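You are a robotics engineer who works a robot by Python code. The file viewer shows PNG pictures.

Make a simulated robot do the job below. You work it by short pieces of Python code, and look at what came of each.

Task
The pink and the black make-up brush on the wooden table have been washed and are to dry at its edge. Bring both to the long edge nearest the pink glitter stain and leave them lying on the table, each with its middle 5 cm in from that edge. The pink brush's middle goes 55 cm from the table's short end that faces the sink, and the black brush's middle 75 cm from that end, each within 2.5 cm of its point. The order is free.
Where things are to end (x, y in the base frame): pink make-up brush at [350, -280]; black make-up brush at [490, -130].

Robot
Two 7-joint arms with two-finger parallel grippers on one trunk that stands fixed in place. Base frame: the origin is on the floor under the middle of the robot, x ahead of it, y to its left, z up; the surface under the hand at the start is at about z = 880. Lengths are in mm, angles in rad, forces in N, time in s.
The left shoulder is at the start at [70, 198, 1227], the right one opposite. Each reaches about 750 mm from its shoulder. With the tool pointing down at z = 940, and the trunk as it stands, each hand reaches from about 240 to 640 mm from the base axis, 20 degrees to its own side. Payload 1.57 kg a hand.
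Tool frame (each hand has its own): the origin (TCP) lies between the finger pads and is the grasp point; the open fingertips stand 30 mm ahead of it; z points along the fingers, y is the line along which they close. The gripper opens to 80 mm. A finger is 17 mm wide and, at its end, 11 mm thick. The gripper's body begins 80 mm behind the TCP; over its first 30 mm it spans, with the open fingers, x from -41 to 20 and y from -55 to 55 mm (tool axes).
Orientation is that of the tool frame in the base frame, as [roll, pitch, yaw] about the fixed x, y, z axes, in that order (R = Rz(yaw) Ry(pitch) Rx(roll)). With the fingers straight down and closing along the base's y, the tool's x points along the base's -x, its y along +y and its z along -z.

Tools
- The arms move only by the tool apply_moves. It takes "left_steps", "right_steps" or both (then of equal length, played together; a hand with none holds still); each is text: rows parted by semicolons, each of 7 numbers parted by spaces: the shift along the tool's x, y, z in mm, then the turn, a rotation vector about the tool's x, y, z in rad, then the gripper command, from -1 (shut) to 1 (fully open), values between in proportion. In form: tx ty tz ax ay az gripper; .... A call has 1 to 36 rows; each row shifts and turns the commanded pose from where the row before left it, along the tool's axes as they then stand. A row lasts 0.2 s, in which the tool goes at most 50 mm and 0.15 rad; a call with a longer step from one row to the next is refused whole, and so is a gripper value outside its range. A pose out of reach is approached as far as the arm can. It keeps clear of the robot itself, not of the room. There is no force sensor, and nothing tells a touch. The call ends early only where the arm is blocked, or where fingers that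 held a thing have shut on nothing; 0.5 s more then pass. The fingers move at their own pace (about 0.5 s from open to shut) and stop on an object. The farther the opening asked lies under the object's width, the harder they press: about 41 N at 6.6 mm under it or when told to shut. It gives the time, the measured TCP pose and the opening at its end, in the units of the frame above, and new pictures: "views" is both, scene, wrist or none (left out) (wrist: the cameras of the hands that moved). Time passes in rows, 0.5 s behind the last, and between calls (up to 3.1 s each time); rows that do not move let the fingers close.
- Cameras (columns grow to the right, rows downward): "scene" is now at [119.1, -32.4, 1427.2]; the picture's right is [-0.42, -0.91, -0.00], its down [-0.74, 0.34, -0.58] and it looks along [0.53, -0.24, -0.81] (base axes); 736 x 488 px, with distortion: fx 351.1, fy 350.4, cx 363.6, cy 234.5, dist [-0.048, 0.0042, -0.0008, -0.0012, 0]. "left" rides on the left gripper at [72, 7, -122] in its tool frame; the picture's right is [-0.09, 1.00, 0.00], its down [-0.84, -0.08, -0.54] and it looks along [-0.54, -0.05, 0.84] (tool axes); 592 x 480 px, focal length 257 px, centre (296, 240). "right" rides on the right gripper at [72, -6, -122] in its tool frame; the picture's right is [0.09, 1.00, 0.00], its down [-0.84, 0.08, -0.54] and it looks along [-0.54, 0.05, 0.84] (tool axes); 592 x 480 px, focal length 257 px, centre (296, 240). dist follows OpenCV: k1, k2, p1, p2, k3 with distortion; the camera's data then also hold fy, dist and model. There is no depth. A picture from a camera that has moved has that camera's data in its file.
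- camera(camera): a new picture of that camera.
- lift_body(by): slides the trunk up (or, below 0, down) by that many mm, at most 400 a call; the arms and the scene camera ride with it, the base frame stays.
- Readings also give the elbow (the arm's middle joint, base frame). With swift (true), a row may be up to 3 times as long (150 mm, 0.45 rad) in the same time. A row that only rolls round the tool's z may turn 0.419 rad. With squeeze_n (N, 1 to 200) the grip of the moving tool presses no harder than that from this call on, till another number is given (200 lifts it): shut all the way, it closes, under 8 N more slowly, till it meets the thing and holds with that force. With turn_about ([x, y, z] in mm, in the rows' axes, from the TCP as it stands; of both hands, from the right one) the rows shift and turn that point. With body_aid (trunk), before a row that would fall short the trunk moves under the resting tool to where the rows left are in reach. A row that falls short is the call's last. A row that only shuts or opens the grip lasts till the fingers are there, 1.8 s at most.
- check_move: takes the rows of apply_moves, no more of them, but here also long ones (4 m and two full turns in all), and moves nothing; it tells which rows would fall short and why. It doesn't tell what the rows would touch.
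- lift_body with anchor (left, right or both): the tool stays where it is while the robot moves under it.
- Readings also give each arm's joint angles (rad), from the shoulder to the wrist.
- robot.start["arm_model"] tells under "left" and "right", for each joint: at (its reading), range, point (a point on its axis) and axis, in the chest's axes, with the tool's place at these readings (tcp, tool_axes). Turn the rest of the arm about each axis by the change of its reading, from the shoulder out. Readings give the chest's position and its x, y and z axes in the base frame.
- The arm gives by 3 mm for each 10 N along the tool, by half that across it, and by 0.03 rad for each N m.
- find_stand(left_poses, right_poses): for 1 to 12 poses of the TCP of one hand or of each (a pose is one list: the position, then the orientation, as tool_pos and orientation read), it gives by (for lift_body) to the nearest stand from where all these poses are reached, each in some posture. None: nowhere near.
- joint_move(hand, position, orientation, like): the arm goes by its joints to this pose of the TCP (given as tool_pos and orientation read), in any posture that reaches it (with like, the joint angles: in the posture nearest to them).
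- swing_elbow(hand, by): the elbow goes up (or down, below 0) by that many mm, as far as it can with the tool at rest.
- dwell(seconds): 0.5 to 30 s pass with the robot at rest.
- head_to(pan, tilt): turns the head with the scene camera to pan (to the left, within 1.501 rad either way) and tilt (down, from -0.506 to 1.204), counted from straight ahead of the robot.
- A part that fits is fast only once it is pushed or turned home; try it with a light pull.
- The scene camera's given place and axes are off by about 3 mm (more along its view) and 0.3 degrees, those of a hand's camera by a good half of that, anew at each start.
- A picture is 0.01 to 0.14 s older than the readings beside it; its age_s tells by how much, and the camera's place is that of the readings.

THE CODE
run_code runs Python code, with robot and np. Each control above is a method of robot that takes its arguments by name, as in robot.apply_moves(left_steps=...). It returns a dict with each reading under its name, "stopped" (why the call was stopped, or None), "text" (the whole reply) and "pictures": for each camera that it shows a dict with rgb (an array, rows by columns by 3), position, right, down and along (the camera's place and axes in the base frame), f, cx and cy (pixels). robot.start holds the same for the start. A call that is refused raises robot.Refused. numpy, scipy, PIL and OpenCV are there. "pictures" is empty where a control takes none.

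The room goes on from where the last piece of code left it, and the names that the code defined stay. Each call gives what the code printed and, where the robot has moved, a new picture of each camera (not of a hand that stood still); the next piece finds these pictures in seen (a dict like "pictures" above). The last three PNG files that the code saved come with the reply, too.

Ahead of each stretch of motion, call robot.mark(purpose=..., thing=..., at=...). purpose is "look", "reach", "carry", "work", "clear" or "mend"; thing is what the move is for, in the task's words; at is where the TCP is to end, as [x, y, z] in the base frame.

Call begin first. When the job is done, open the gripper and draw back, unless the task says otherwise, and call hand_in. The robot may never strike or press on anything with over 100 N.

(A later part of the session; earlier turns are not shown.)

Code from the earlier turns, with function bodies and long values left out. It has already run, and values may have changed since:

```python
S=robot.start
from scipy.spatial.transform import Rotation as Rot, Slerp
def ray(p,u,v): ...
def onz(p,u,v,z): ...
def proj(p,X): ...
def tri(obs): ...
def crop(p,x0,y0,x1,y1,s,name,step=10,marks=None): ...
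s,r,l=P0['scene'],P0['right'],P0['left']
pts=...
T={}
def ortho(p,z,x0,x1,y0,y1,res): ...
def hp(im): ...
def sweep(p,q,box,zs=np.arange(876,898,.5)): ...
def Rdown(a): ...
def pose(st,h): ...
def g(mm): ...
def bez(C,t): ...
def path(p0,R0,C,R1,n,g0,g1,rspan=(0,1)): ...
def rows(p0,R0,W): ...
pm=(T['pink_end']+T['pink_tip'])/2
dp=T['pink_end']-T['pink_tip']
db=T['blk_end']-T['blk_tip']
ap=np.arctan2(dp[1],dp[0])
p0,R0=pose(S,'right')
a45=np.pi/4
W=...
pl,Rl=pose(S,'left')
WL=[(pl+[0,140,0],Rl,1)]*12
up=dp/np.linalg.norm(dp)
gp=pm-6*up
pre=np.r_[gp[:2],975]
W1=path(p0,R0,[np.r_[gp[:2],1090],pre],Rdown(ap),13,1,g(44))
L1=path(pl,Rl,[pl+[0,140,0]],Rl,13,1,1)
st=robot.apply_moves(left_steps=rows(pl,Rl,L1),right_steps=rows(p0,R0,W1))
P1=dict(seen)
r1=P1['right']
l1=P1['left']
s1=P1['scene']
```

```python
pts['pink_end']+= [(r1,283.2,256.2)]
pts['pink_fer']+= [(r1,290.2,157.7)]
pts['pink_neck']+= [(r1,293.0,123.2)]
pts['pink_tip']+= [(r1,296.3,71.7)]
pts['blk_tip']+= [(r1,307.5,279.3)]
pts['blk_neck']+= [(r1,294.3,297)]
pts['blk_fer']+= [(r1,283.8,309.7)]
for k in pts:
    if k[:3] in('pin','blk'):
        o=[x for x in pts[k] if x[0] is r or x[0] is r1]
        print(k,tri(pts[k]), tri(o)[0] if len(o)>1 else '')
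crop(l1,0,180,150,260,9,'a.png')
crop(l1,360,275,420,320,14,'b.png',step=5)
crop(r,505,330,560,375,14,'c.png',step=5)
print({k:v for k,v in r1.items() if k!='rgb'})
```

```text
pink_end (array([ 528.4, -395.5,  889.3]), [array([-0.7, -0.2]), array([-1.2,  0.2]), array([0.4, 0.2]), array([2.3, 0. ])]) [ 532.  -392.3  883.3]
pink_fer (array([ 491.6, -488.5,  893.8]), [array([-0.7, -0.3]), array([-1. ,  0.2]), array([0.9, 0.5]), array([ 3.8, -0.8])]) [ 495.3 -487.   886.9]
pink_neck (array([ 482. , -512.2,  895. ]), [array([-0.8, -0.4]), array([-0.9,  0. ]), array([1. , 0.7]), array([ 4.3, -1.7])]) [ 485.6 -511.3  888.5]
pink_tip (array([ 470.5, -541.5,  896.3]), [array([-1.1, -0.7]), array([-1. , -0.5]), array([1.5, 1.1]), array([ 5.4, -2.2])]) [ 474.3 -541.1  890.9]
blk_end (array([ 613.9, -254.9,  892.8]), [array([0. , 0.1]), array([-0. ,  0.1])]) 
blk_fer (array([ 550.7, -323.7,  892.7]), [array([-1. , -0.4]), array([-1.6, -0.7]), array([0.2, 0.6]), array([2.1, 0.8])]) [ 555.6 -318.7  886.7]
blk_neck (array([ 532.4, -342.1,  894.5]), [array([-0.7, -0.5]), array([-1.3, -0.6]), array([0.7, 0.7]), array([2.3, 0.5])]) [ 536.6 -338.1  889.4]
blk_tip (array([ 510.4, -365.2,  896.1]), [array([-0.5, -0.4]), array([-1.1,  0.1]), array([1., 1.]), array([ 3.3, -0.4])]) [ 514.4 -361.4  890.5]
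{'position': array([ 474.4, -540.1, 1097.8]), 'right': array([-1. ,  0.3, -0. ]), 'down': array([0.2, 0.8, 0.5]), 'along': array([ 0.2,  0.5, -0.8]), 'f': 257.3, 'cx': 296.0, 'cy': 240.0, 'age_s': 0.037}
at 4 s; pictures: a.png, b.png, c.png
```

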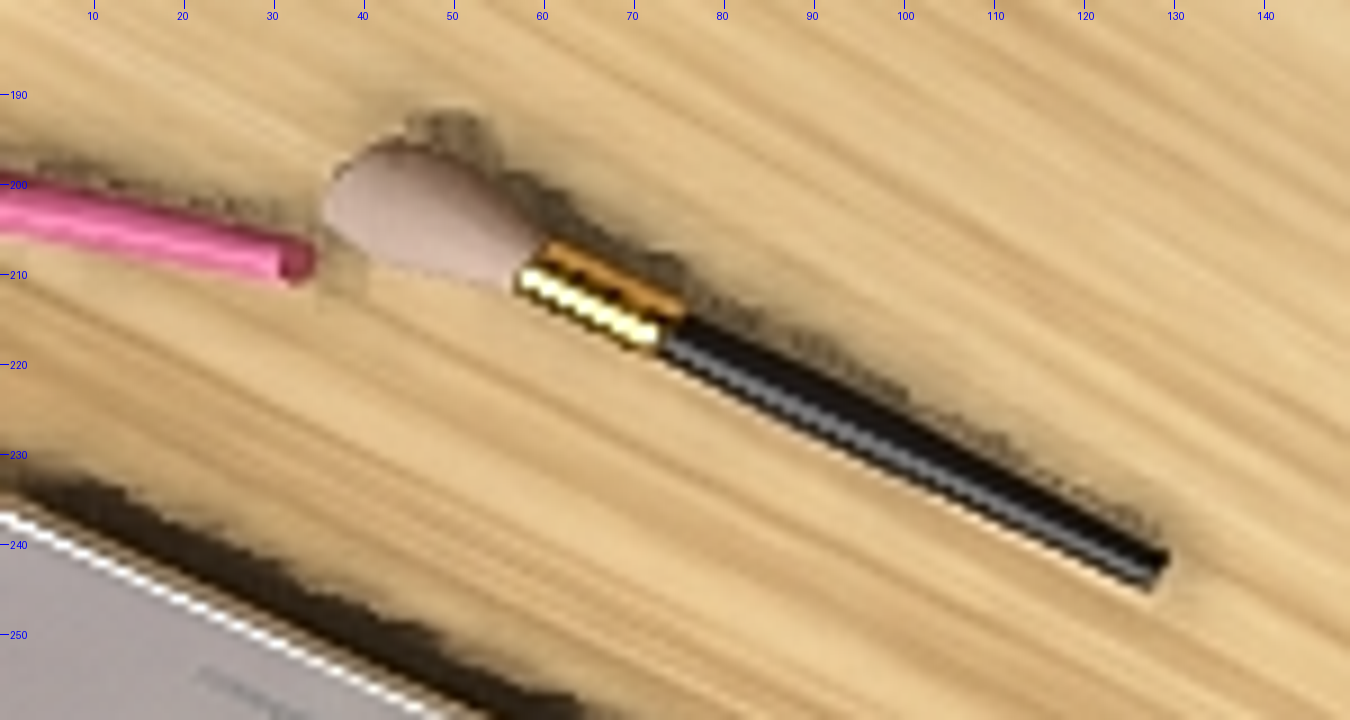

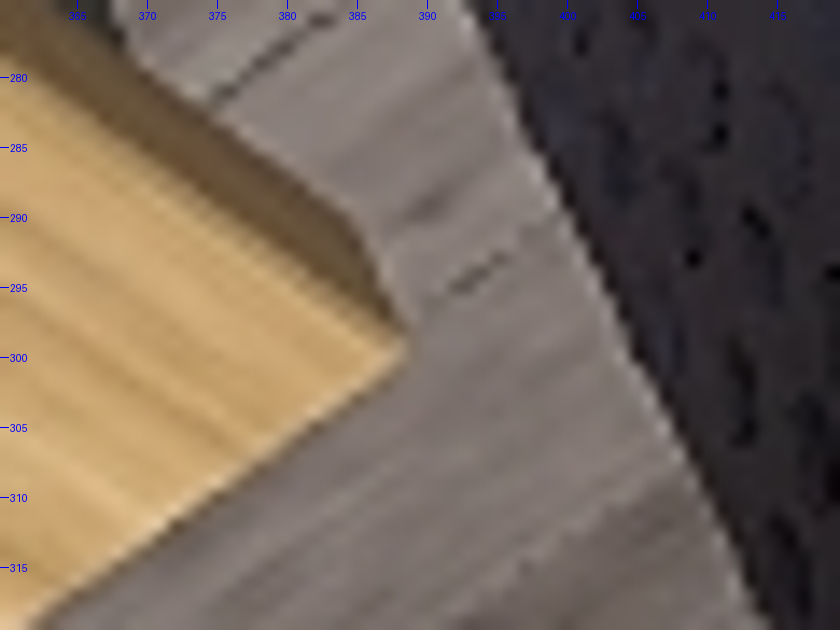

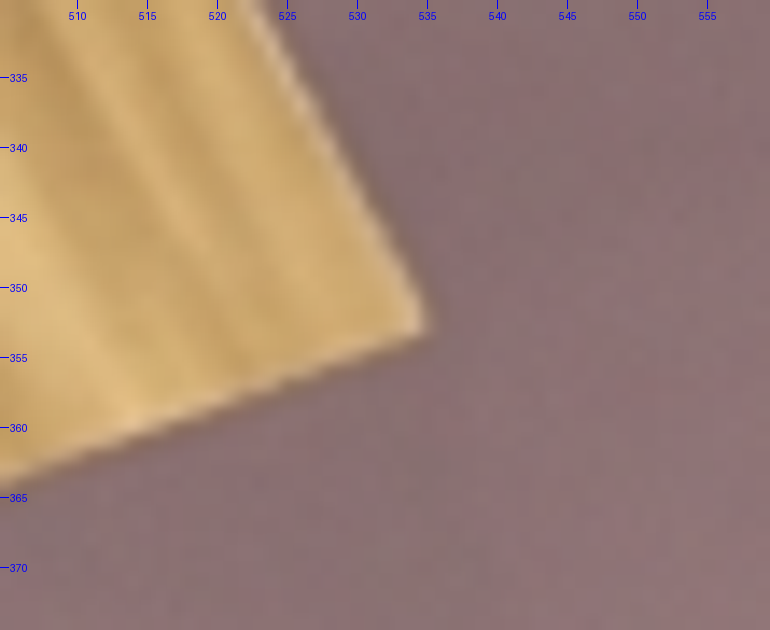

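```python
from scipy.optimize import least_squares
pts['pink_end']+=[(l1,32.5,208.5)]; pts['blk_neck']+=[(l1,58.7,208.7)]; pts['blk_fer']+=[(l1,74,216.3)]; pts['blk_end']+=[(l1,128.3,243)]
pts['corner']+=[(l1,388.7,299.2)]
cams={id(s):'s',id(s1):'s',id(r):'r',id(r1):'r',id(l):'l',id(l1):'l'}
def adj(p,e):
    M=np.array([p['right'],p['down'],p['along']]).T
    M2=M@Rot.from_rotvec(e[3:]).as_matrix()
    q=dict(p);q['position']=p['position']+M@e[:3];q['right'],q['down'],q['along']=M2.T;return q
def bundle():
    keys=[k for k in pts if k not in('stain',)]
    ci={'s':0,'r':6,'l':12}
    def res(x):
        o=[]
        for i,k in enumerate(keys):
            X=x[18+3*i:21+3*i]
            for p,u,v in pts[k]:
                c=ci[cams[id(p)]]; o+=list((proj(adj(p,x[c:c+6]),X)-[u,v])/(1.2 if 'tip' in k else .6))
        o+=list(x[:3]/3)+list(x[3:6]/.005)+list(x[6:9]/1.7)+list(x[9:12]/.003)+list(x[12:15]/1.7)+list(x[15:18]/.003)
        return o
    x0=np.r_[np.zeros(18),np.concatenate([tri(pts[k])[0] for k in keys])]
    so=least_squares(res,x0,x_scale='jac');x=so.x
    print('cost',so.cost,len(so.fun))
    for c in ci: print(c,x[ci[c]:ci[c]+3],x[ci[c]+3:ci[c]+6]*1000)
    B={k:x[18+3*i:21+3*i] for i,k in enumerate(keys)}
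    for k in B: print(k,B[k])
    return B,{c:x[ci[c]:ci[c]+6] for c in ci}
B,CE=bundle()
p,R=pose(st,'right')
tips=[p+R.apply([a,b*21.5,30]) for a in(-6,6) for b in (-1,1)]
crop(r1,220,170,380,240,8,'a.png',marks=tips)
crop(adj(r1,CE['r']),220,170,380,240,8,'b.png',marks=tips)
```

```text
cost 13.07081482158571 96
s [-0.4  0.3 -4.9] [ 0.3 -8.  -1.9]
r [ 0.8  1.1 -0.4] [-1.2 -2.1 -0.4]
l [0.9 1.3 3.4] [-1.6  3.6 -0.5]
pink_end [ 531.8 -393.   887.4]
pink_fer [ 495.  -486.8  891.2]
pink_neck [ 485.4 -510.6  892.4]
pink_tip [ 474.  -540.4  893.6]
blk_end [ 622.7 -251.6  886.7]
blk_fer [ 553.6 -321.4  891.4]
blk_neck [ 535.4 -339.6  893. ]
blk_tip [ 513.7 -362.6  894.8]
corner [840.9 291.4 878. ]
cloth [ 309.1 -612.6  883.7]
at 4 s; pictures: a.png, b.png
```

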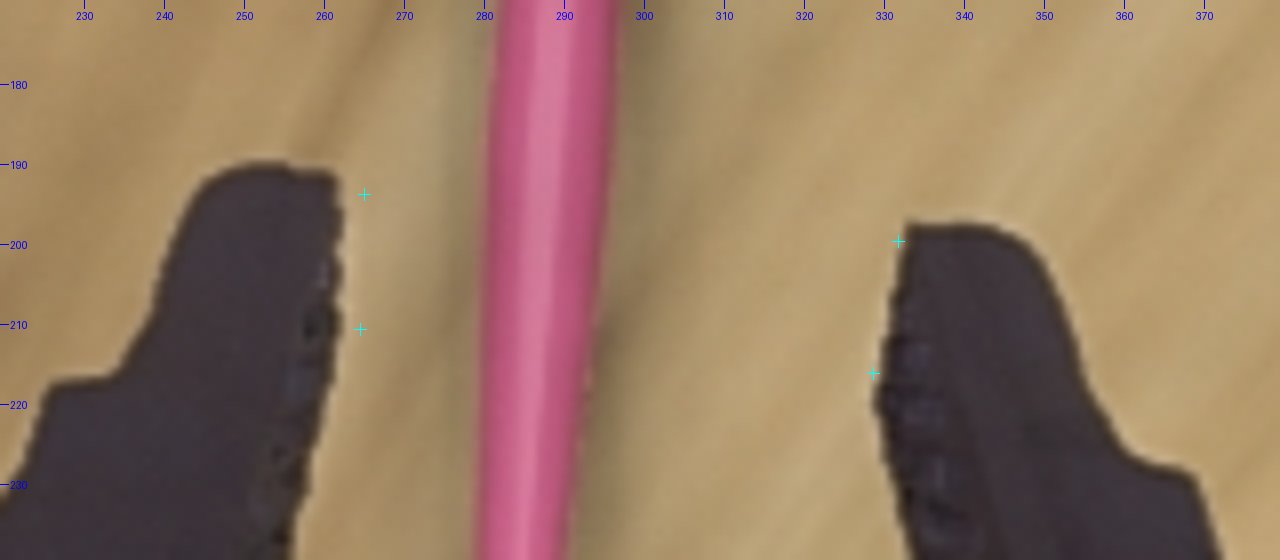

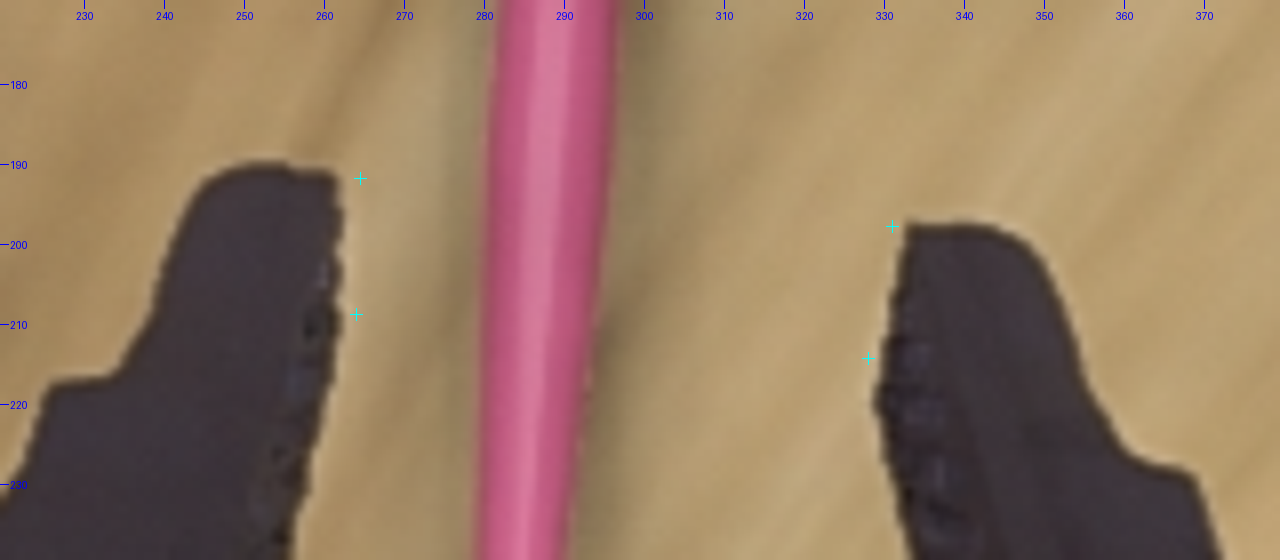

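```python
pm=(B['pink_end']+B['pink_tip'])/2; dp=B['pink_end']-B['pink_tip']; up=dp/np.linalg.norm(dp); ap=np.arctan2(dp[1],dp[0])
gp=pm-6*up; G=np.r_[gp[:2],913.5]
p,R=pose(st,'right')
robot.mark(purpose='reach',thing='pink make-up brush',at=G.tolist())
st=robot.apply_moves(right_steps=rows(p,R,path(p,R,[G+[0,0,30],G],Rdown(ap),5,g(44),g(44))))
print(st['text'],G,np.degrees(ap))
```

```text
clock: 5.3
left_tool_pos: [436.8, 103.9, 1202.1]
left_orientation: [3.141, -0.001, -3.141]
left_finger_gap: 80.0
left_joint angles: [2.023, 0.656, -1.468, 1.785, 2.014, -1.85, 1.211]
left_elbow: [262.4, 331.1, 1319.7]
right_tool_pos: [498.4, -472.9, 934.8]
right_orientation: [-3.132, 0.003, -1.948]
right_finger_gap: 43.0
right_joint angles: [-1.145, 2.423, 0.291, 1.056, 2.475, -0.993, -1.356]
right_elbow: [255.6, -356.6, 1282.8]
right hand out of reach, approached as far as the arm can: row 4 (row 4: joint 1 at its end (1 is at the shoulder); short by 16.0 mm and 0.0 rad)
right joints allow a turn about the tool's z of: [4.363, -1.571]
trunk travel left (down, up): [-800.0, 140.0]
chest position: [2.7, -2.2, 1225.8]
chest axes: [[1.0, 0.0, -0.0024], [0.0, 1.0, 0.0011], [0.0024, -0.0011, 1.0]]
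head pan, tilt: [-0.429, 0.949] [ 500.7 -472.3  913.5] 68.59724373684095
at 5 s; pictures: scene, right
```

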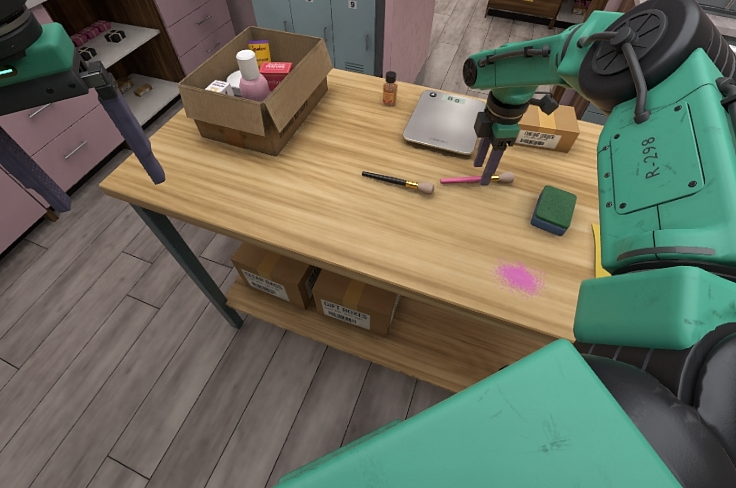

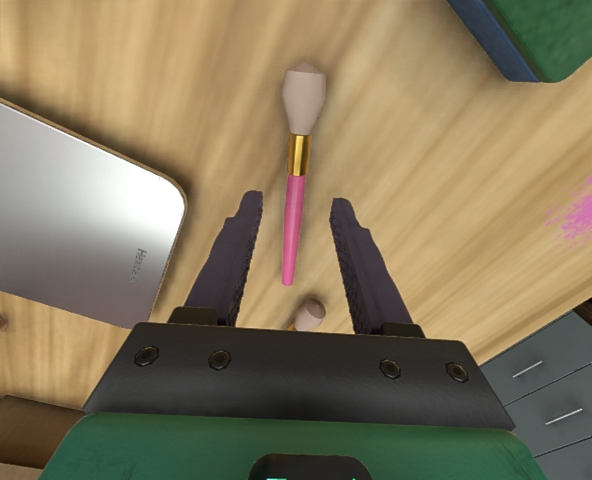

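```python
P2=dict(seen); r2=P2['right']
p,R=pose(st,'right')
print(robot.check_move(right_steps=rows(p,R,path(p,R,[G],Rdown(ap),4,g(44),g(44))))['text'])
bm=(B['blk_end']+B['blk_tip'])/2; db=B['blk_end']-B['blk_tip']; ub=db/np.linalg.norm(db); ab=np.arctan2(db[1],db[0]); gb=bm-6*ub
ZT=881
sa,ra=adj(s,CE['s']),adj(r,CE['r'])
E=np.array([onz(sa,u,v,ZT) for u,v in [(99,186.3),(300,254),(560,338)]]+[onz(ra,u,v,ZT) for u,v in [(341,0),(535,353)]])
print(E[:,0]-E[:,1]); F=np.array([onz(sa,u,v,ZT) for u,v in [(707,152),(735,243)]]);print(F[:,0]+F[:,1],E[:,0]+E[:,1])
def arc(pa,Ra,pb,Rb,n,g0,g1,h=80):
    return path(pa,Ra,[pa+[0,0,h],pb+[0,0,h],pb],Rb,n,g0,g1,rspan=(.12,.88))
z=p[2]
Dp=np.r_[344,-281,z];Gb=np.r_[gb[:2],z];Db=np.r_[485,-137,z]
A=arc(p,R,Dp,Rdown(a45),12,0,0)+arc(Dp,Rdown(a45),Gb,Rdown(ab),12,0,0)+arc(Gb,Rdown(ab),Db,Rdown(a45),12,0,0)
print('as if trunk 21 lower:',robot.check_move(right_steps=rows(p,R,A))['text'])
print(bm,np.degrees(ab))
```

```text
right hand would fall short: row 2, 3 (row 2: joint 1 at its end (1 is at the shoulder); short by 7.0 mm and 0.0 rad; another posture of the arm reaches the last pose; with body_aid the robot looks for a place from which the rows are in reach)
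[548.2 547.1 549.3 552.5 550. ]
[-701.5 -703.1] [1125.5  420.3 -236.4 -251.8 1123.2]
as if trunk 21 lower: right hand would fall short: row 22, 23 (row 22: joint 1, 2 at its end (1 is at the shoulder); short by 13.0 mm and 0.0 rad; another posture of the arm reaches the last pose; with body_aid the robot looks for a place from which the rows are in reach)
[ 568.2 -307.1  890.7] 45.52923714563629
at 5 s; pictures: scene
```

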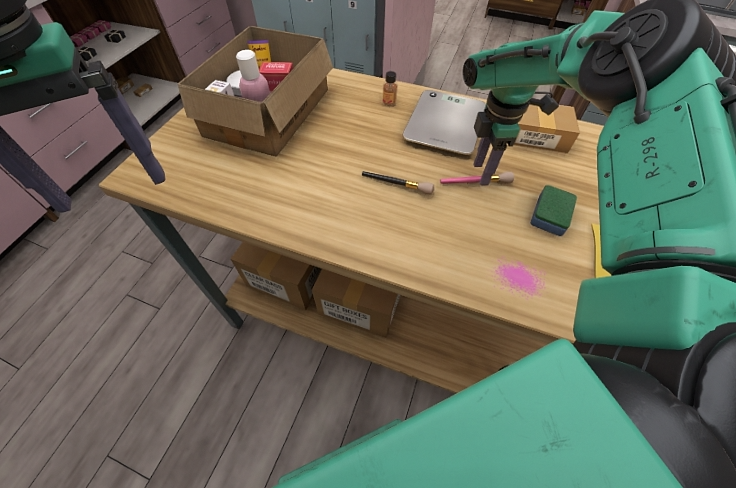

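```python
for dz in (50,70,90,110,140):
    z=913.5+dz
    G_=np.r_[G[:2],z];Dp=np.r_[344,-281,z];Gb=np.r_[gb[:2],z];Db=np.r_[485,-137,z]
    A=[(G_,Rdown(ap),0)]+arc(G_,Rdown(ap),Dp,Rdown(a45),11,0,0)+arc(Dp,Rdown(a45),Gb,Rdown(ab),11,0,0)+arc(Gb,Rdown(ab),Db,Rdown(a45),11,0,0)+[(Db+[0,0,70],Rdown(a45),0),(Db+[-40,-80,130],Rdown(a45),0)]
    print(dz,robot.check_move(right_steps=rows(p,R,A))['text'])
AM=S['arm_model']['right']
def fk(q):
    Rm=np.eye(3);t=np.zeros(3);J=[]
    for i in range(7):
        a=np.array(AM['axis'][i]);c=np.array(AM['point'][i]);J.append(Rm@c+t)
        Ri=Rot.from_rotvec(a/np.linalg.norm(a)*(q[i]-AM['at'][i])).as_matrix()
        t=t+Rm@(c-Ri@c);Rm=Rm@Ri
    return Rm@AM['tcp']+t,Rm@np.array(AM['tool_axes']).T,np.array(J)
q=np.array(st['right_joint angles']);c0=np.array(st['chest position'])
print(fk(q)[0]+c0,fk(q)[2]+c0)
# self-motion from the present posture
def err(q,pt,Rt):
    a,b,_=fk(q);return np.r_[(a-pt)/300,Rot.from_matrix(b@Rt.T).as_rotvec()]
pt,Rt,_=fk(q)
for sg in(1,-1):
    qq=q.copy();prev=None
    for it in range(120):
        Jm=np.array([(err(qq+1e-5*e,pt,Rt)-err(qq,pt,Rt))/1e-5 for e in np.eye(7)]).T
        n=np.linalg.svd(Jm)[2][-1]
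        n=n*(np.sign(n[0])*sg if prev is None else np.sign(n@prev));prev=n
        qq=qq+.05*n-np.linalg.pinv(Jm)@err(qq,pt,Rt)
        if it%10==9: print(sg,np.round(qq,2).tolist(),fk(qq)[2][3]+c0)
```

```text
50 right hand would fall short: row 22, 23, 24, 25, 34 (row 22: joint 1, 2 at its end (1 is at the shoulder); short by 14.0 mm and 0.0 rad; another posture of the arm reaches the last pose; with body_aid the robot looks for a place from which the rows are in reach)
70 right hand would fall short: row 22, 23, 24 (row 22: joint 1, 2 at its end (1 is at the shoulder); short by 4.0 mm and 0.0 rad; another posture of the arm reaches the last pose; with body_aid the robot looks for a place from which the rows are in reach)
90 every row is in reach
110 every row is in reach
140 every row is in reach
[ 496.5 -472.1  938.2] [[  70.2 -133.9 1226.4]
 [  70.2 -198.7 1226.5]
 [ 121.5 -248.  1250. ]
 [ 257.1 -357.1 1282.7]
 [ 342.  -388.4 1252.2]
 [ 494.1 -471.7 1148.2]
 [ 494.7 -471.8 1093.2]]
1 [-1.17, 2.59, 0.05, 0.97, 2.83, -0.97, -1.52] [ 276.8 -329.2 1285.5]
1 [-1.23, 2.73, -0.19, 0.88, 3.2, -1.0, -1.68] [ 292.9 -303.9 1277. ]
1 [-1.32, 2.84, -0.45, 0.79, 3.56, -1.07, -1.8] [ 304.3 -283.7 1261. ]
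1 [-1.43, 2.93, -0.74, 0.72, 3.92, -1.16, -1.89] [ 311.1 -269.2 1241.2]
1 [-1.54, 2.99, -1.04, 0.68, 4.27, -1.27, -1.94] [ 314.  -259.8 1220.3]
1 [-1.66, 3.03, -1.36, 0.66, 4.62, -1.37, -1.97] [ 313.8 -254.6 1199.3]
1 [-1.78, 3.03, -1.69, 0.66, 4.96, -1.48, -1.96] [ 310.9 -252.9 1178.1]
1 [-1.91, 3.02, -2.01, 0.69, 5.3, -1.59, -1.93] [ 304.9 -255.1 1156.3]
1 [-2.04, 2.97, -2.32, 0.74, 5.64, -1.69, -1.86] [ 295.3 -262.4 1134.4]
1 [-2.16, 2.88, -2.62, 0.82, 5.99, -1.77, -1.76] [ 281.4 -276.5 1114.4]
1 [-2.27, 2.76, -2.89, 0.9, 6.33, -1.83, -1.63] [ 263.4 -298.3 1100.2]
1 [-2.35, 2.6, -3.15, 0.99, 6.68, -1.83, -1.48] [ 243.1 -326.8 1096.5]
-1 [-1.2, 2.26, 0.58, 1.12, 2.15, -1.08, -1.23] [ 237.1 -382.3 1266.8]
-1 [-1.36, 2.13, 0.92, 1.15, 1.88, -1.19, -1.15] [ 221.7 -398.6 1242.8]
-1 [-1.58, 2.07, 1.3, 1.16, 1.68, -1.3, -1.12] [ 212.3 -405.9 1218.1]
-1 [-1.83, 2.06, 1.68, 1.16, 1.51, -1.4, -1.12] [ 207.1 -407.  1193.9]
-1 [-2.07, 2.1, 2.06, 1.15, 1.33, -1.51, -1.14] [ 205.4 -402.6 1168.5]
-1 [-2.26, 2.2, 2.43, 1.13, 1.11, -1.63, -1.19] [ 208.4 -390.3 1140.5]
-1 [-2.36, 2.36, 2.76, 1.09, 0.83, -1.74, -1.29] [ 218.9 -367.3 1114. ]
-1 [-2.36, 2.55, 3.04, 1.02, 0.5, -1.82, -1.43] [ 236.5 -337.  1098.3]
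-1 [-2.3, 2.71, 3.31, 0.93, 0.16, -1.83, -1.58] [ 256.9 -307.  1097.6]
-1 [-2.2, 2.85, 3.57, 0.84, -0.19, -1.79, -1.72] [ 275.9 -282.7 1108.9]
-1 [-2.08, 2.94, 3.86, 0.77, -0.53, -1.72, -1.83] [ 291.3 -266.1 1127.6]
-1 [-1.95, 3.0, 4.17, 0.71, -0.87, -1.62, -1.91] [ 302.3 -256.8 1149.2]
at 5 s; pictures: scene
```

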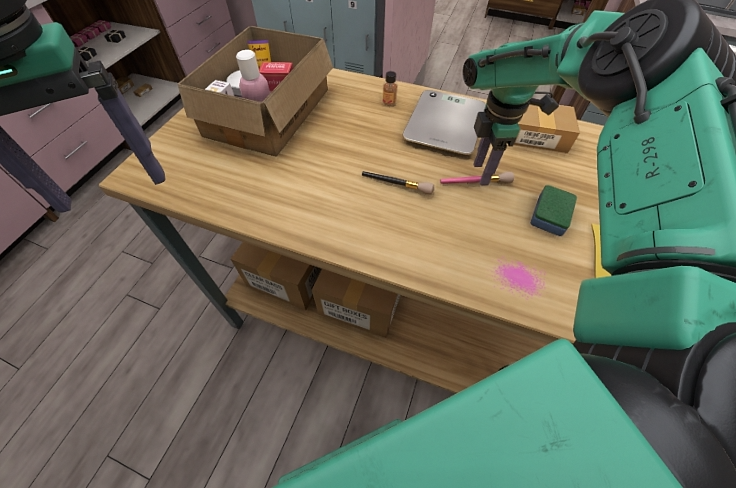

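```python
robot.mark(purpose='reach',thing='pink make-up brush',at=G.tolist())
st=robot.lift_body(by=-125,anchor='right')
print(st['text'])
p,R=pose(st,'right')
z=913.5
Dp=np.r_[344,-281,z];Gb=np.r_[gb[:2],z];Db=np.r_[485,-137,z]
A=[(G,Rdown(ap),0)]+arc(G,Rdown(ap),Dp,Rdown(a45),11,0,0)+arc(Dp,Rdown(a45),Gb,Rdown(ab),11,0,0)+arc(Gb,Rdown(ab),Db,Rdown(a45),11,0,0)+[(Db+[0,0,70],Rdown(a45),0),(Db+[-40,-80,130],Rdown(a45),0)]
print(robot.check_move(right_steps=rows(p,R,A))['text'])
```

```text
clock: 7.8
left_tool_pos: [437.6, 103.8, 1075.6]
left_orientation: [3.141, -0.001, -3.141]
left_finger_gap: 80.0
left_joint angles: [2.03, 0.656, -1.478, 1.785, 2.018, -1.843, 1.21]
left_elbow: [263.7, 328.4, 1199.3]
right_tool_pos: [499.6, -471.7, 936.1]
right_orientation: [-3.134, 0.002, -1.948]
right_finger_gap: 43.0
right_joint angles: [-0.817, 2.442, 0.22, 1.1, 2.473, -1.244, -1.346]
right_elbow: [229.6, -354.5, 1217.6]
trunk travel left (down, up): [-675.0, 265.0]
chest position: [2.8, -1.9, 1102.1]
chest axes: [[1.0, 0.0, -0.0028], [0.0, 1.0, 0.0008], [0.0028, -0.0008, 1.0]]
head pan, tilt: [-0.429, 0.949]
every row is in reach
at 8 s; pictures: scene, left
```

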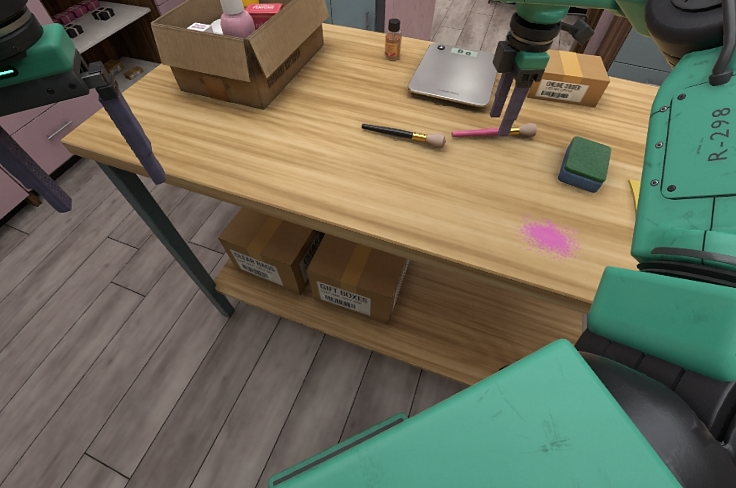

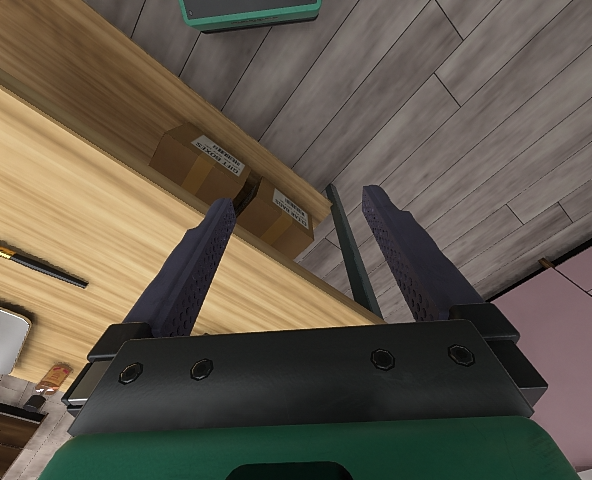

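```python
P3=dict(seen)
p,R=pose(st,'right')
W=path(p,R,[G],Rdown(ap),3,g(44),g(32))+[(G,Rdown(ap),g(32)),(G,Rdown(ap),-1)]
robot.mark(purpose='reach',thing='pink make-up brush',at=G.tolist())
st=robot.apply_moves(right_steps=rows(p,R,W),squeeze_n=15)
print(st['text'],G)
```

```text
clock: 11.1
left_tool_pos: [437.6, 103.8, 1075.2]
left_orientation: [3.141, -0.001, -3.141]
left_finger_gap: 80.0
left_joint angles: [2.028, 0.656, -1.478, 1.789, 2.016, -1.841, 1.21]
left_elbow: [261.2, 330.7, 1202.7]
right_tool_pos: [498.7, -472.0, 912.7]
right_orientation: [-3.141, -0.004, -1.944]
right_finger_gap: 13.1
right_joint angles: [-0.878, 2.37, 0.319, 1.124, 2.354, -1.227, -1.299]
right_elbow: [230.1, -366.4, 1201.4]
right joints allow a turn about the tool's z of: [4.363, -1.745]
trunk travel left (down, up): [-675.0, 265.0]
chest position: [3.1, -1.0, 1101.5]
chest axes: [[1.0, 0.0, -0.0028], [0.0, 1.0, 0.0009], [0.0028, -0.0009, 1.0]]
head pan, tilt: [-0.429, 0.949] [ 500.7 -472.3  913.5]
at 11 s; pictures: scene, right
```

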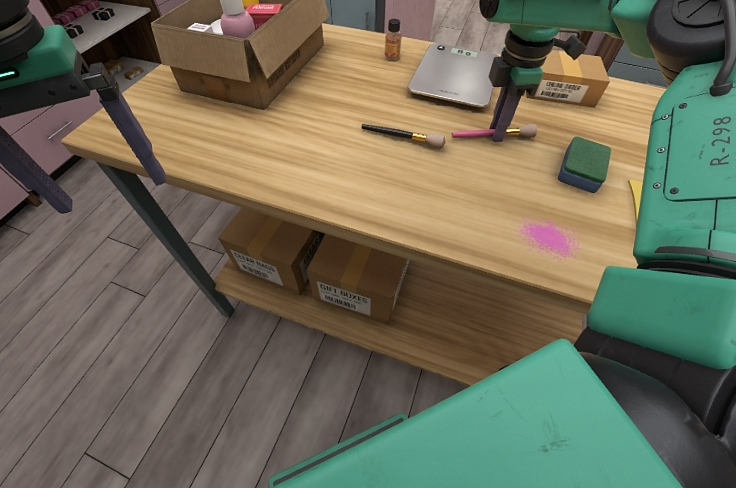

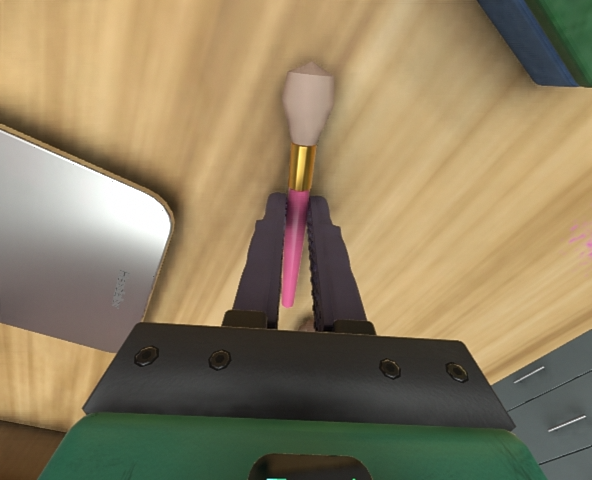

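```python
P4=dict(seen)
p,R=pose(st,'right')
Dp=np.r_[346,-280,913.2]
W=arc(p,R,Dp,Rdown(a45),14,-1,-1)
rw=rows(p,R,W)
c=robot.check_move(right_steps=rw)['text'];print(c)
if 'every row' in c:
    robot.mark(purpose='carry',thing='pink make-up brush',at=Dp.tolist())
    st=robot.apply_moves(right_steps=rw)
    print(st['text'])
```

```text
every row is in reach
clock: 15.4
left_tool_pos: [437.8, 103.5, 1075.5]
left_orientation: [3.141, -0.001, -3.141]
left_finger_gap: 80.0
left_joint angles: [2.028, 0.654, -1.478, 1.784, 2.016, -1.843, 1.208]
left_elbow: [263.4, 328.1, 1196.1]
right_tool_pos: [345.9, -282.3, 912.4]
right_orientation: [3.137, -0.003, -2.356]
right_finger_gap: 13.0
right_joint angles: [-0.049, 2.272, -0.003, 2.426, 2.04, -1.026, -0.049]
right_elbow: [108.8, -391.1, 1261.9]
right joints allow a turn about the tool's z of: [3.142, -2.967]
trunk travel left (down, up): [-675.0, 265.0]
chest position: [1.9, -0.3, 1102.3]
chest axes: [[1.0, 0.0, -0.0023], [0.0, 1.0, 0.0005], [0.0023, -0.0005, 1.0]]
head pan, tilt: [-0.429, 0.949]
at 15 s; pictures: scene, right
```

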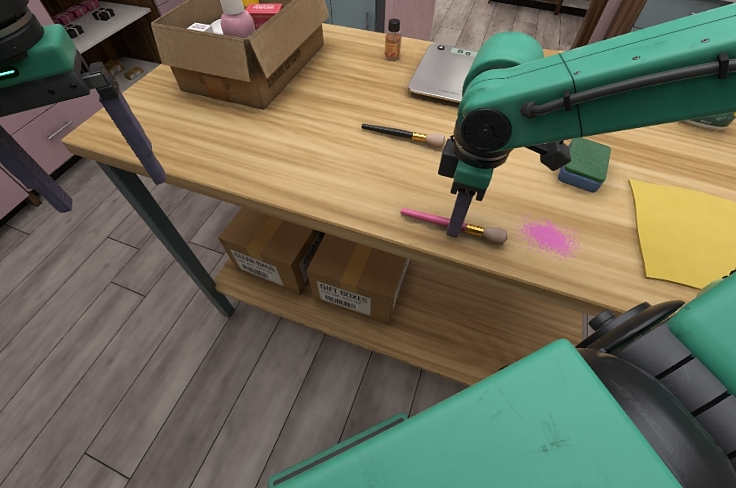

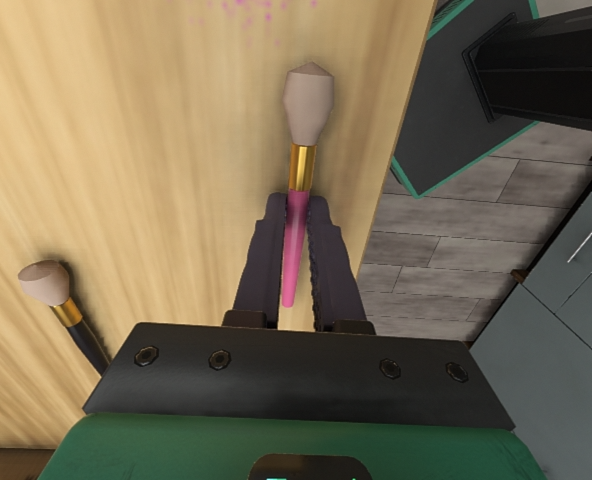

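```python
P5=dict(seen)
ra5=adj(P5['right'],CE['r'])
for u,v in [(436,0),(358,275)]:
    X=onz(ra5,u,v,881);print(X,X[0]-X[1])
p,R=pose(st,'right')
robot.mark(purpose='clear',thing='pink make-up brush',at=p.tolist())
st=robot.apply_moves(right_steps='; '.join(f'0 0 0 0 0 0 {g(w):.3f}' for w in (17,22,28)))
print(st['text'])
```

```text
[ 236.2 -317.6  881. ] 553.7766423562929
[ 349.1 -203.7  881. ] 552.872695739135
clock: 16.1
left_tool_pos: [437.8, 103.5, 1075.5]
left_orientation: [3.141, -0.001, -3.141]
left_finger_gap: 80.0
left_joint angles: [2.028, 0.654, -1.478, 1.784, 2.016, -1.843, 1.208]
left_elbow: [263.4, 328.1, 1196.1]
right_tool_pos: [346.9, -282.5, 912.9]
right_orientation: [3.139, -0.002, -2.353]
right_finger_gap: 28.2
right_joint angles: [-0.049, 2.272, -0.005, 2.429, 2.033, -1.021, -0.045]
right_elbow: [108.8, -391.1, 1261.9]
right joints allow a turn about the tool's z of: [3.142, -2.967]
trunk travel left (down, up): [-675.0, 265.0]
chest position: [1.9, -0.3, 1102.3]
chest axes: [[1.0, 0.0, -0.0023], [0.0, 1.0, 0.0006], [0.0023, -0.0006, 1.0]]
head pan, tilt: [-0.429, 0.949]
at 16 s; pictures: scene, right
```

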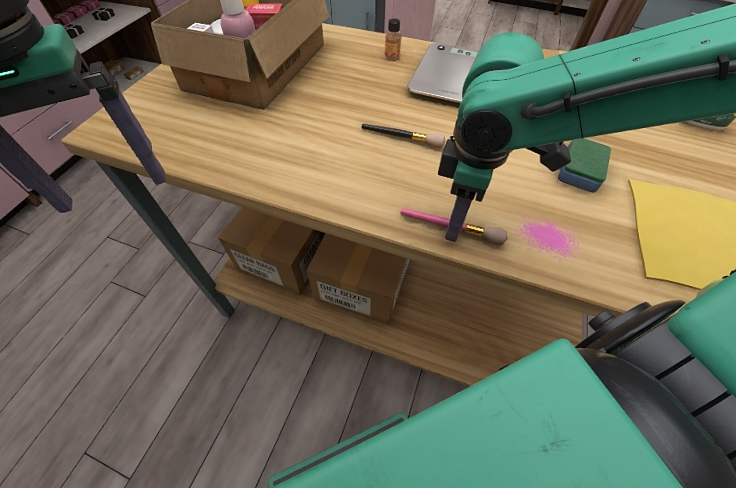

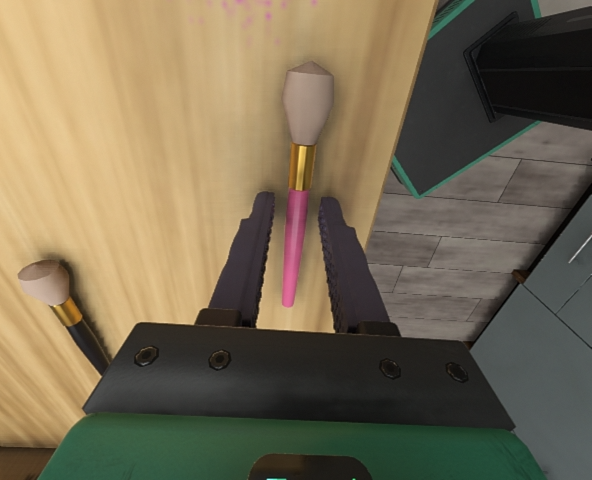

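```python
P6=dict(seen); ra6=adj(P6['right'],CE['r'])
print('black ferrule', onz(ra6,62,303,892), B['blk_neck'], onz(ra6,73,322.5,890.5),B['blk_fer'])
p,R=pose(st,'right')
Gb=np.r_[gb[:2],913.5]
W=arc(p,R,Gb,Rdown(ab),13,g(28),g(42),h=85)
rw=rows(p,R,W)
c=robot.check_move(right_steps=rw)['text'];print(c)
if 'every row' in c and np.linalg.norm(onz(ra6,73,322.5,890.5)-B['blk_fer'])<8:
    robot.mark(purpose='reach',thing='black make-up brush',at=Gb.tolist())
    st=robot.apply_moves(right_steps=rw)
    print(st['text'],Gb)
```

```text
black ferrule [ 539.8 -337.1  892. ] [ 535.4 -339.6  893. ] [ 558.8 -320.7  890.5] [ 553.6 -321.4  891.4]
every row is in reach
clock: 19.2
left_tool_pos: [437.8, 103.7, 1075.6]
left_orientation: [3.141, -0.001, -3.141]
left_finger_gap: 80.0
left_joint angles: [2.028, 0.656, -1.478, 1.789, 2.018, -1.843, 1.21]
left_elbow: [261.3, 330.9, 1198.7]
right_tool_pos: [562.8, -313.2, 913.9]
right_orientation: [-3.14, 0.003, -2.355]
right_finger_gap: 39.9
right_joint angles: [-1.073, 2.541, 0.754, 1.178, 2.164, -1.29, -0.464]
right_elbow: [270.9, -322.0, 1187.2]
right joints allow a turn about the tool's z of: [3.491, -2.443]
trunk travel left (down, up): [-675.0, 265.0]
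chest position: [3.4, 0.7, 1102.1]
chest axes: [[1.0, 0.0, -0.0031], [0.0, 1.0, 0.0004], [0.0031, -0.0004, 1.0]]
head pan, tilt: [-0.429, 0.949] [ 564.  -311.4  913.5]
at 19 s; pictures: scene, right
```

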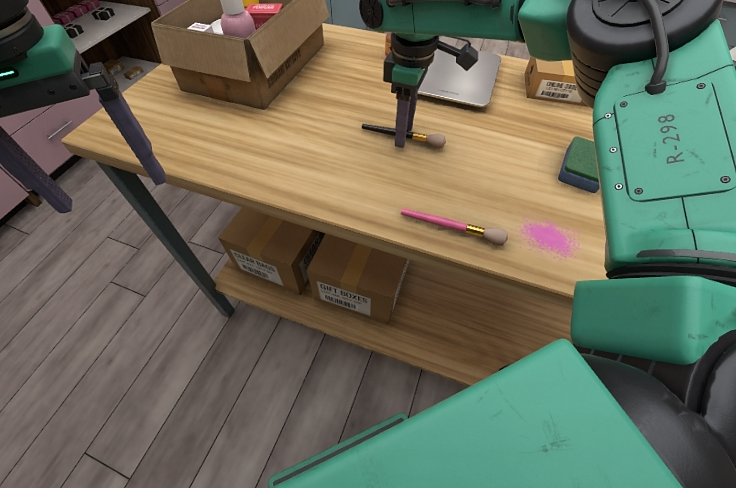

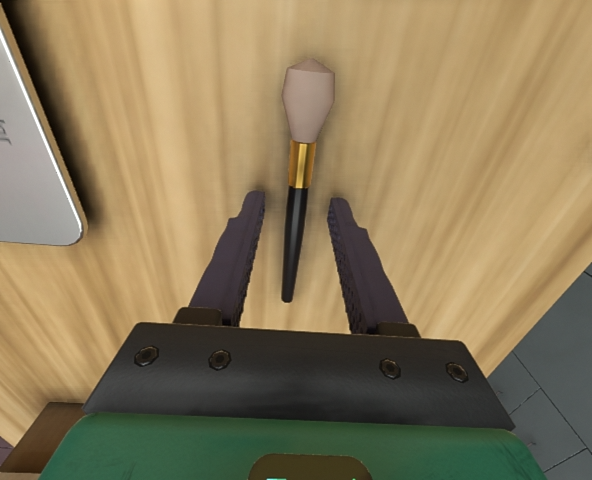

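```python
P7=dict(seen)
st=robot.apply_moves(right_steps='0 0 0 0 0 0 -1',squeeze_n=15,views='wrist')
print(st['text'])
p,R=pose(st,'right')
ra=adj(st['pictures']['right'],CE['r'])
tip=onz(ra,310.5,57,894);end=onz(ra,287,300,885);print(tip,end,(tip+end)/2-p)
Db=np.r_[490,-134,p[2]+0.3]
print(robot.check_move(right_steps=rows(p,R,arc(p,R,Db,Rdown(a45),13,-1,-1)))['text'])
```

```text
clock: 21.7
left_tool_pos: [437.8, 103.6, 1075.5]
left_orientation: [3.141, -0.001, -3.141]
left_finger_gap: 80.0
left_joint angles: [2.028, 0.656, -1.478, 1.789, 2.018, -1.843, 1.21]
left_elbow: [261.1, 330.2, 1197.4]
right_tool_pos: [563.2, -312.8, 913.8]
right_orientation: [3.14, 0.002, -2.353]
right_finger_gap: 10.0
right_joint angles: [-1.08, 2.546, 0.757, 1.166, 2.166, -1.297, -0.469]
right_elbow: [269.5, -322.5, 1186.9]
right joints allow a turn about the tool's z of: [3.491, -2.443]
trunk travel left (down, up): [-675.0, 265.0]
chest position: [3.4, 0.7, 1102.1]
chest axes: [[1.0, 0.0, -0.0031], [0.0, 1.0, 0.0005], [0.0031, -0.0005, 1.0]]
head pan, tilt: [-0.429, 0.949]
[ 508.4 -365.5  894. ] [ 623.6 -248.4  885. ] [  2.8   5.9 -24.3]
every row is in reach
at 22 s; pictures: scene, right
```

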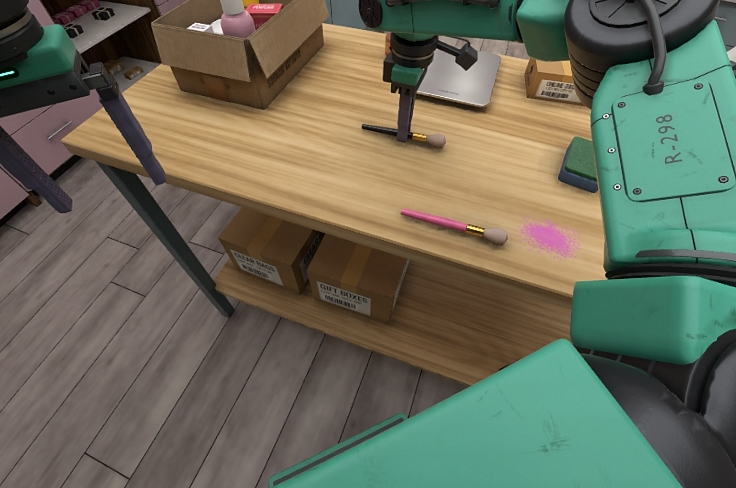

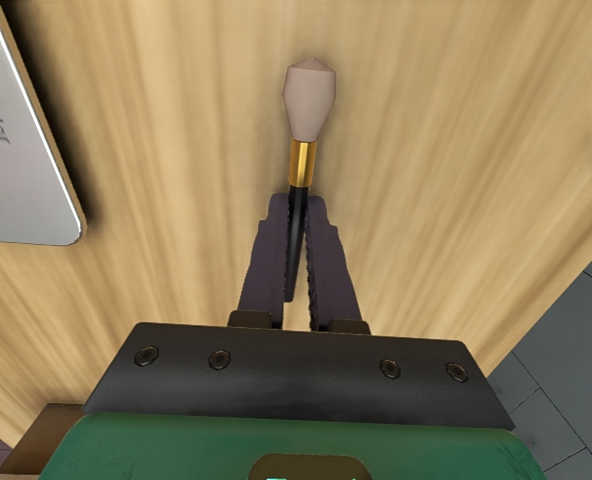

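```python
Db=np.r_[487,-137,p[2]+0.2]
robot.mark(purpose='carry',thing='black make-up brush',at=Db.tolist())
st=robot.apply_moves(right_steps=rows(p,R,arc(p,R,Db,Rdown(a45),12,-1,-1,h=70)))
print(st['text'])
```

```text
clock: 24.5
left_tool_pos: [437.7, 103.9, 1075.6]
left_orientation: [3.141, -0.001, -3.141]
left_finger_gap: 80.0
left_joint angles: [2.028, 0.656, -1.478, 1.785, 2.018, -1.845, 1.21]
left_elbow: [261.1, 330.2, 1197.4]
right_tool_pos: [486.3, -134.5, 914.2]
right_orientation: [-3.138, -0.002, -2.354]
right_finger_gap: 10.0
right_joint angles: [-0.997, 2.562, 0.958, 1.787, 1.995, -1.234, 0.201]
right_elbow: [266.4, -317.2, 1208.0]
right joints allow a turn about the tool's z of: [2.793, -3.142]
trunk travel left (down, up): [-675.0, 265.0]
chest position: [4.3, 0.6, 1101.0]
chest axes: [[1.0, 0.0, -0.0029], [0.0, 1.0, 0.0002], [0.0029, -0.0002, 1.0]]
head pan, tilt: [-0.429, 0.949]
at 25 s; pictures: scene, right
```

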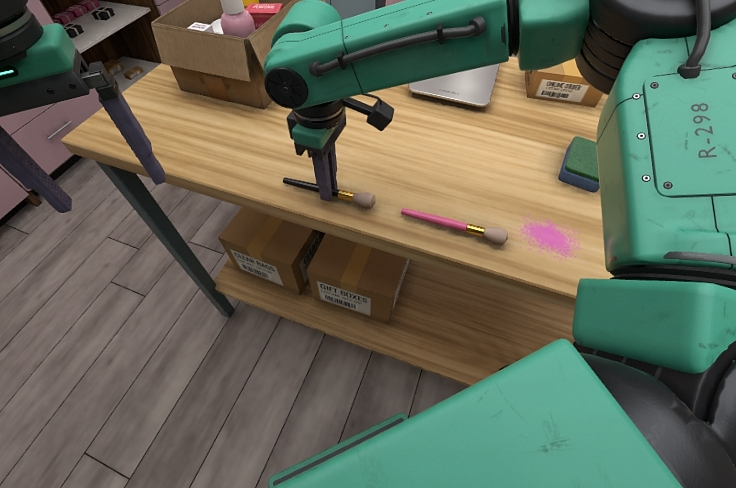

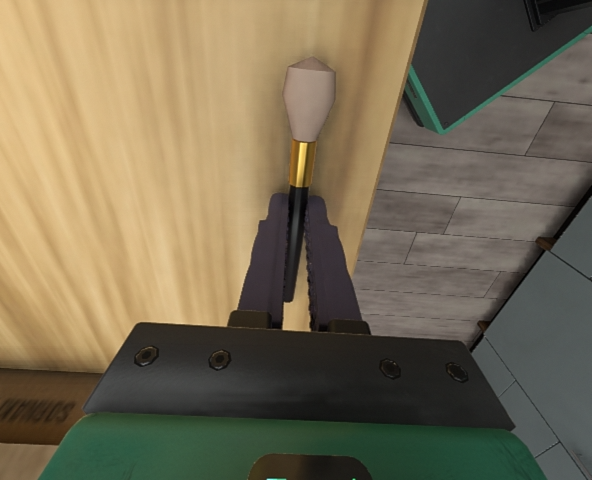

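```python
p,R=pose(st,'right')
robot.mark(purpose='clear',thing='black make-up brush',at=p.tolist())
st=robot.apply_moves(right_steps='; '.join(f'0 0 0 0 0 0 {g(w):.3f}' for w in (16,22,28)))
print(st['text'])
p,R=pose(st,'right')
U=p+[-15,-25,130]
W=path(p,R,[p+[0,0,90],U],R,7,g(28),1)
print(robot.check_move(right_steps=rows(p,R,W))['text'])
```

```text
clock: 25.5
left_tool_pos: [437.7, 104.0, 1075.5]
left_orientation: [3.141, -0.001, -3.141]
left_finger_gap: 80.0
left_joint angles: [2.028, 0.656, -1.478, 1.785, 2.018, -1.845, 1.21]
left_elbow: [261.1, 330.2, 1197.4]
right_tool_pos: [488.4, -134.7, 914.0]
right_orientation: [-3.14, -0.004, -2.354]
right_finger_gap: 28.2
right_joint angles: [-1.0, 2.566, 0.96, 1.78, 1.997, -1.236, 0.195]
right_elbow: [263.8, -315.4, 1204.8]
right joints allow a turn about the tool's z of: [2.793, -3.142]
trunk travel left (down, up): [-675.0, 265.0]
chest position: [4.3, 0.7, 1101.0]
chest axes: [[1.0, 0.0, -0.0029], [0.0, 1.0, 0.0001], [0.0029, -0.0001, 1.0]]
head pan, tilt: [-0.429, 0.949]
every row is in reach
at 26 s; pictures: scene, right
```

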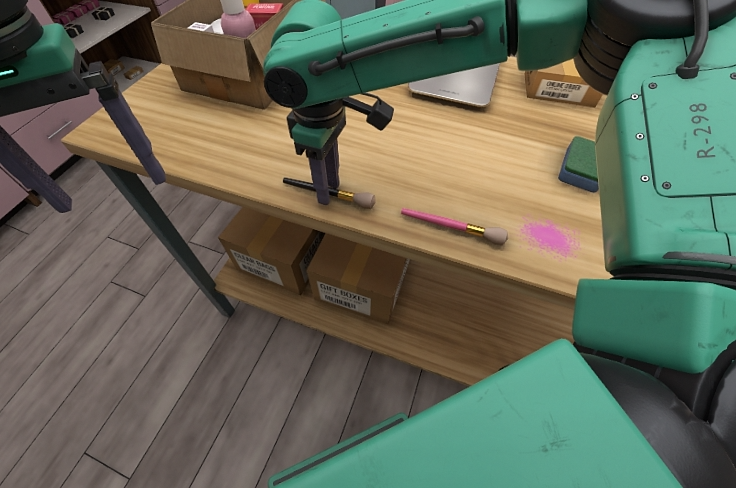

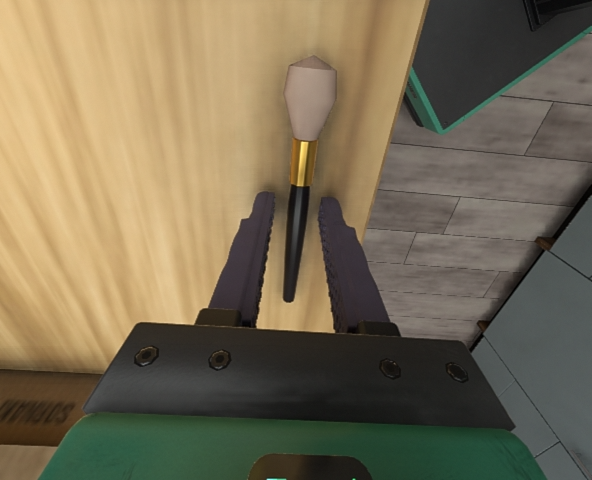

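```python
P8=dict(seen)
robot.mark(purpose='clear',thing='black make-up brush',at=U.tolist())
st=robot.apply_moves(right_steps=rows(p,R,W),views='both')
print(st['text'])
P9=st['pictures']
crop(P9['scene'],265,160,530,275,5,'a.png')
```

```text
clock: 27.4
left_tool_pos: [437.8, 104.0, 1075.4]
left_orientation: [3.141, -0.001, -3.141]
left_finger_gap: 80.0
left_joint angles: [2.026, 0.656, -1.478, 1.787, 2.016, -1.841, 1.21]
left_elbow: [261.1, 330.2, 1197.4]
right_tool_pos: [473.3, -160.3, 1044.0]
right_orientation: [-3.137, 0.003, -2.354]
right_finger_gap: 79.6
right_joint angles: [-0.778, 2.475, 1.093, 1.719, 2.164, -1.552, 0.108]
right_elbow: [227.3, -333.4, 1243.9]
right joints allow a turn about the tool's z of: [2.967, -3.142]
trunk travel left (down, up): [-675.0, 265.0]
chest position: [3.5, 0.3, 1102.7]
chest axes: [[1.0, 0.0, -0.0028], [0.0, 1.0, 0.0001], [0.0028, -0.0001, 1.0]]
head pan, tilt: [-0.429, 0.949]
at 27 s; pictures: scene, right, a.png
```

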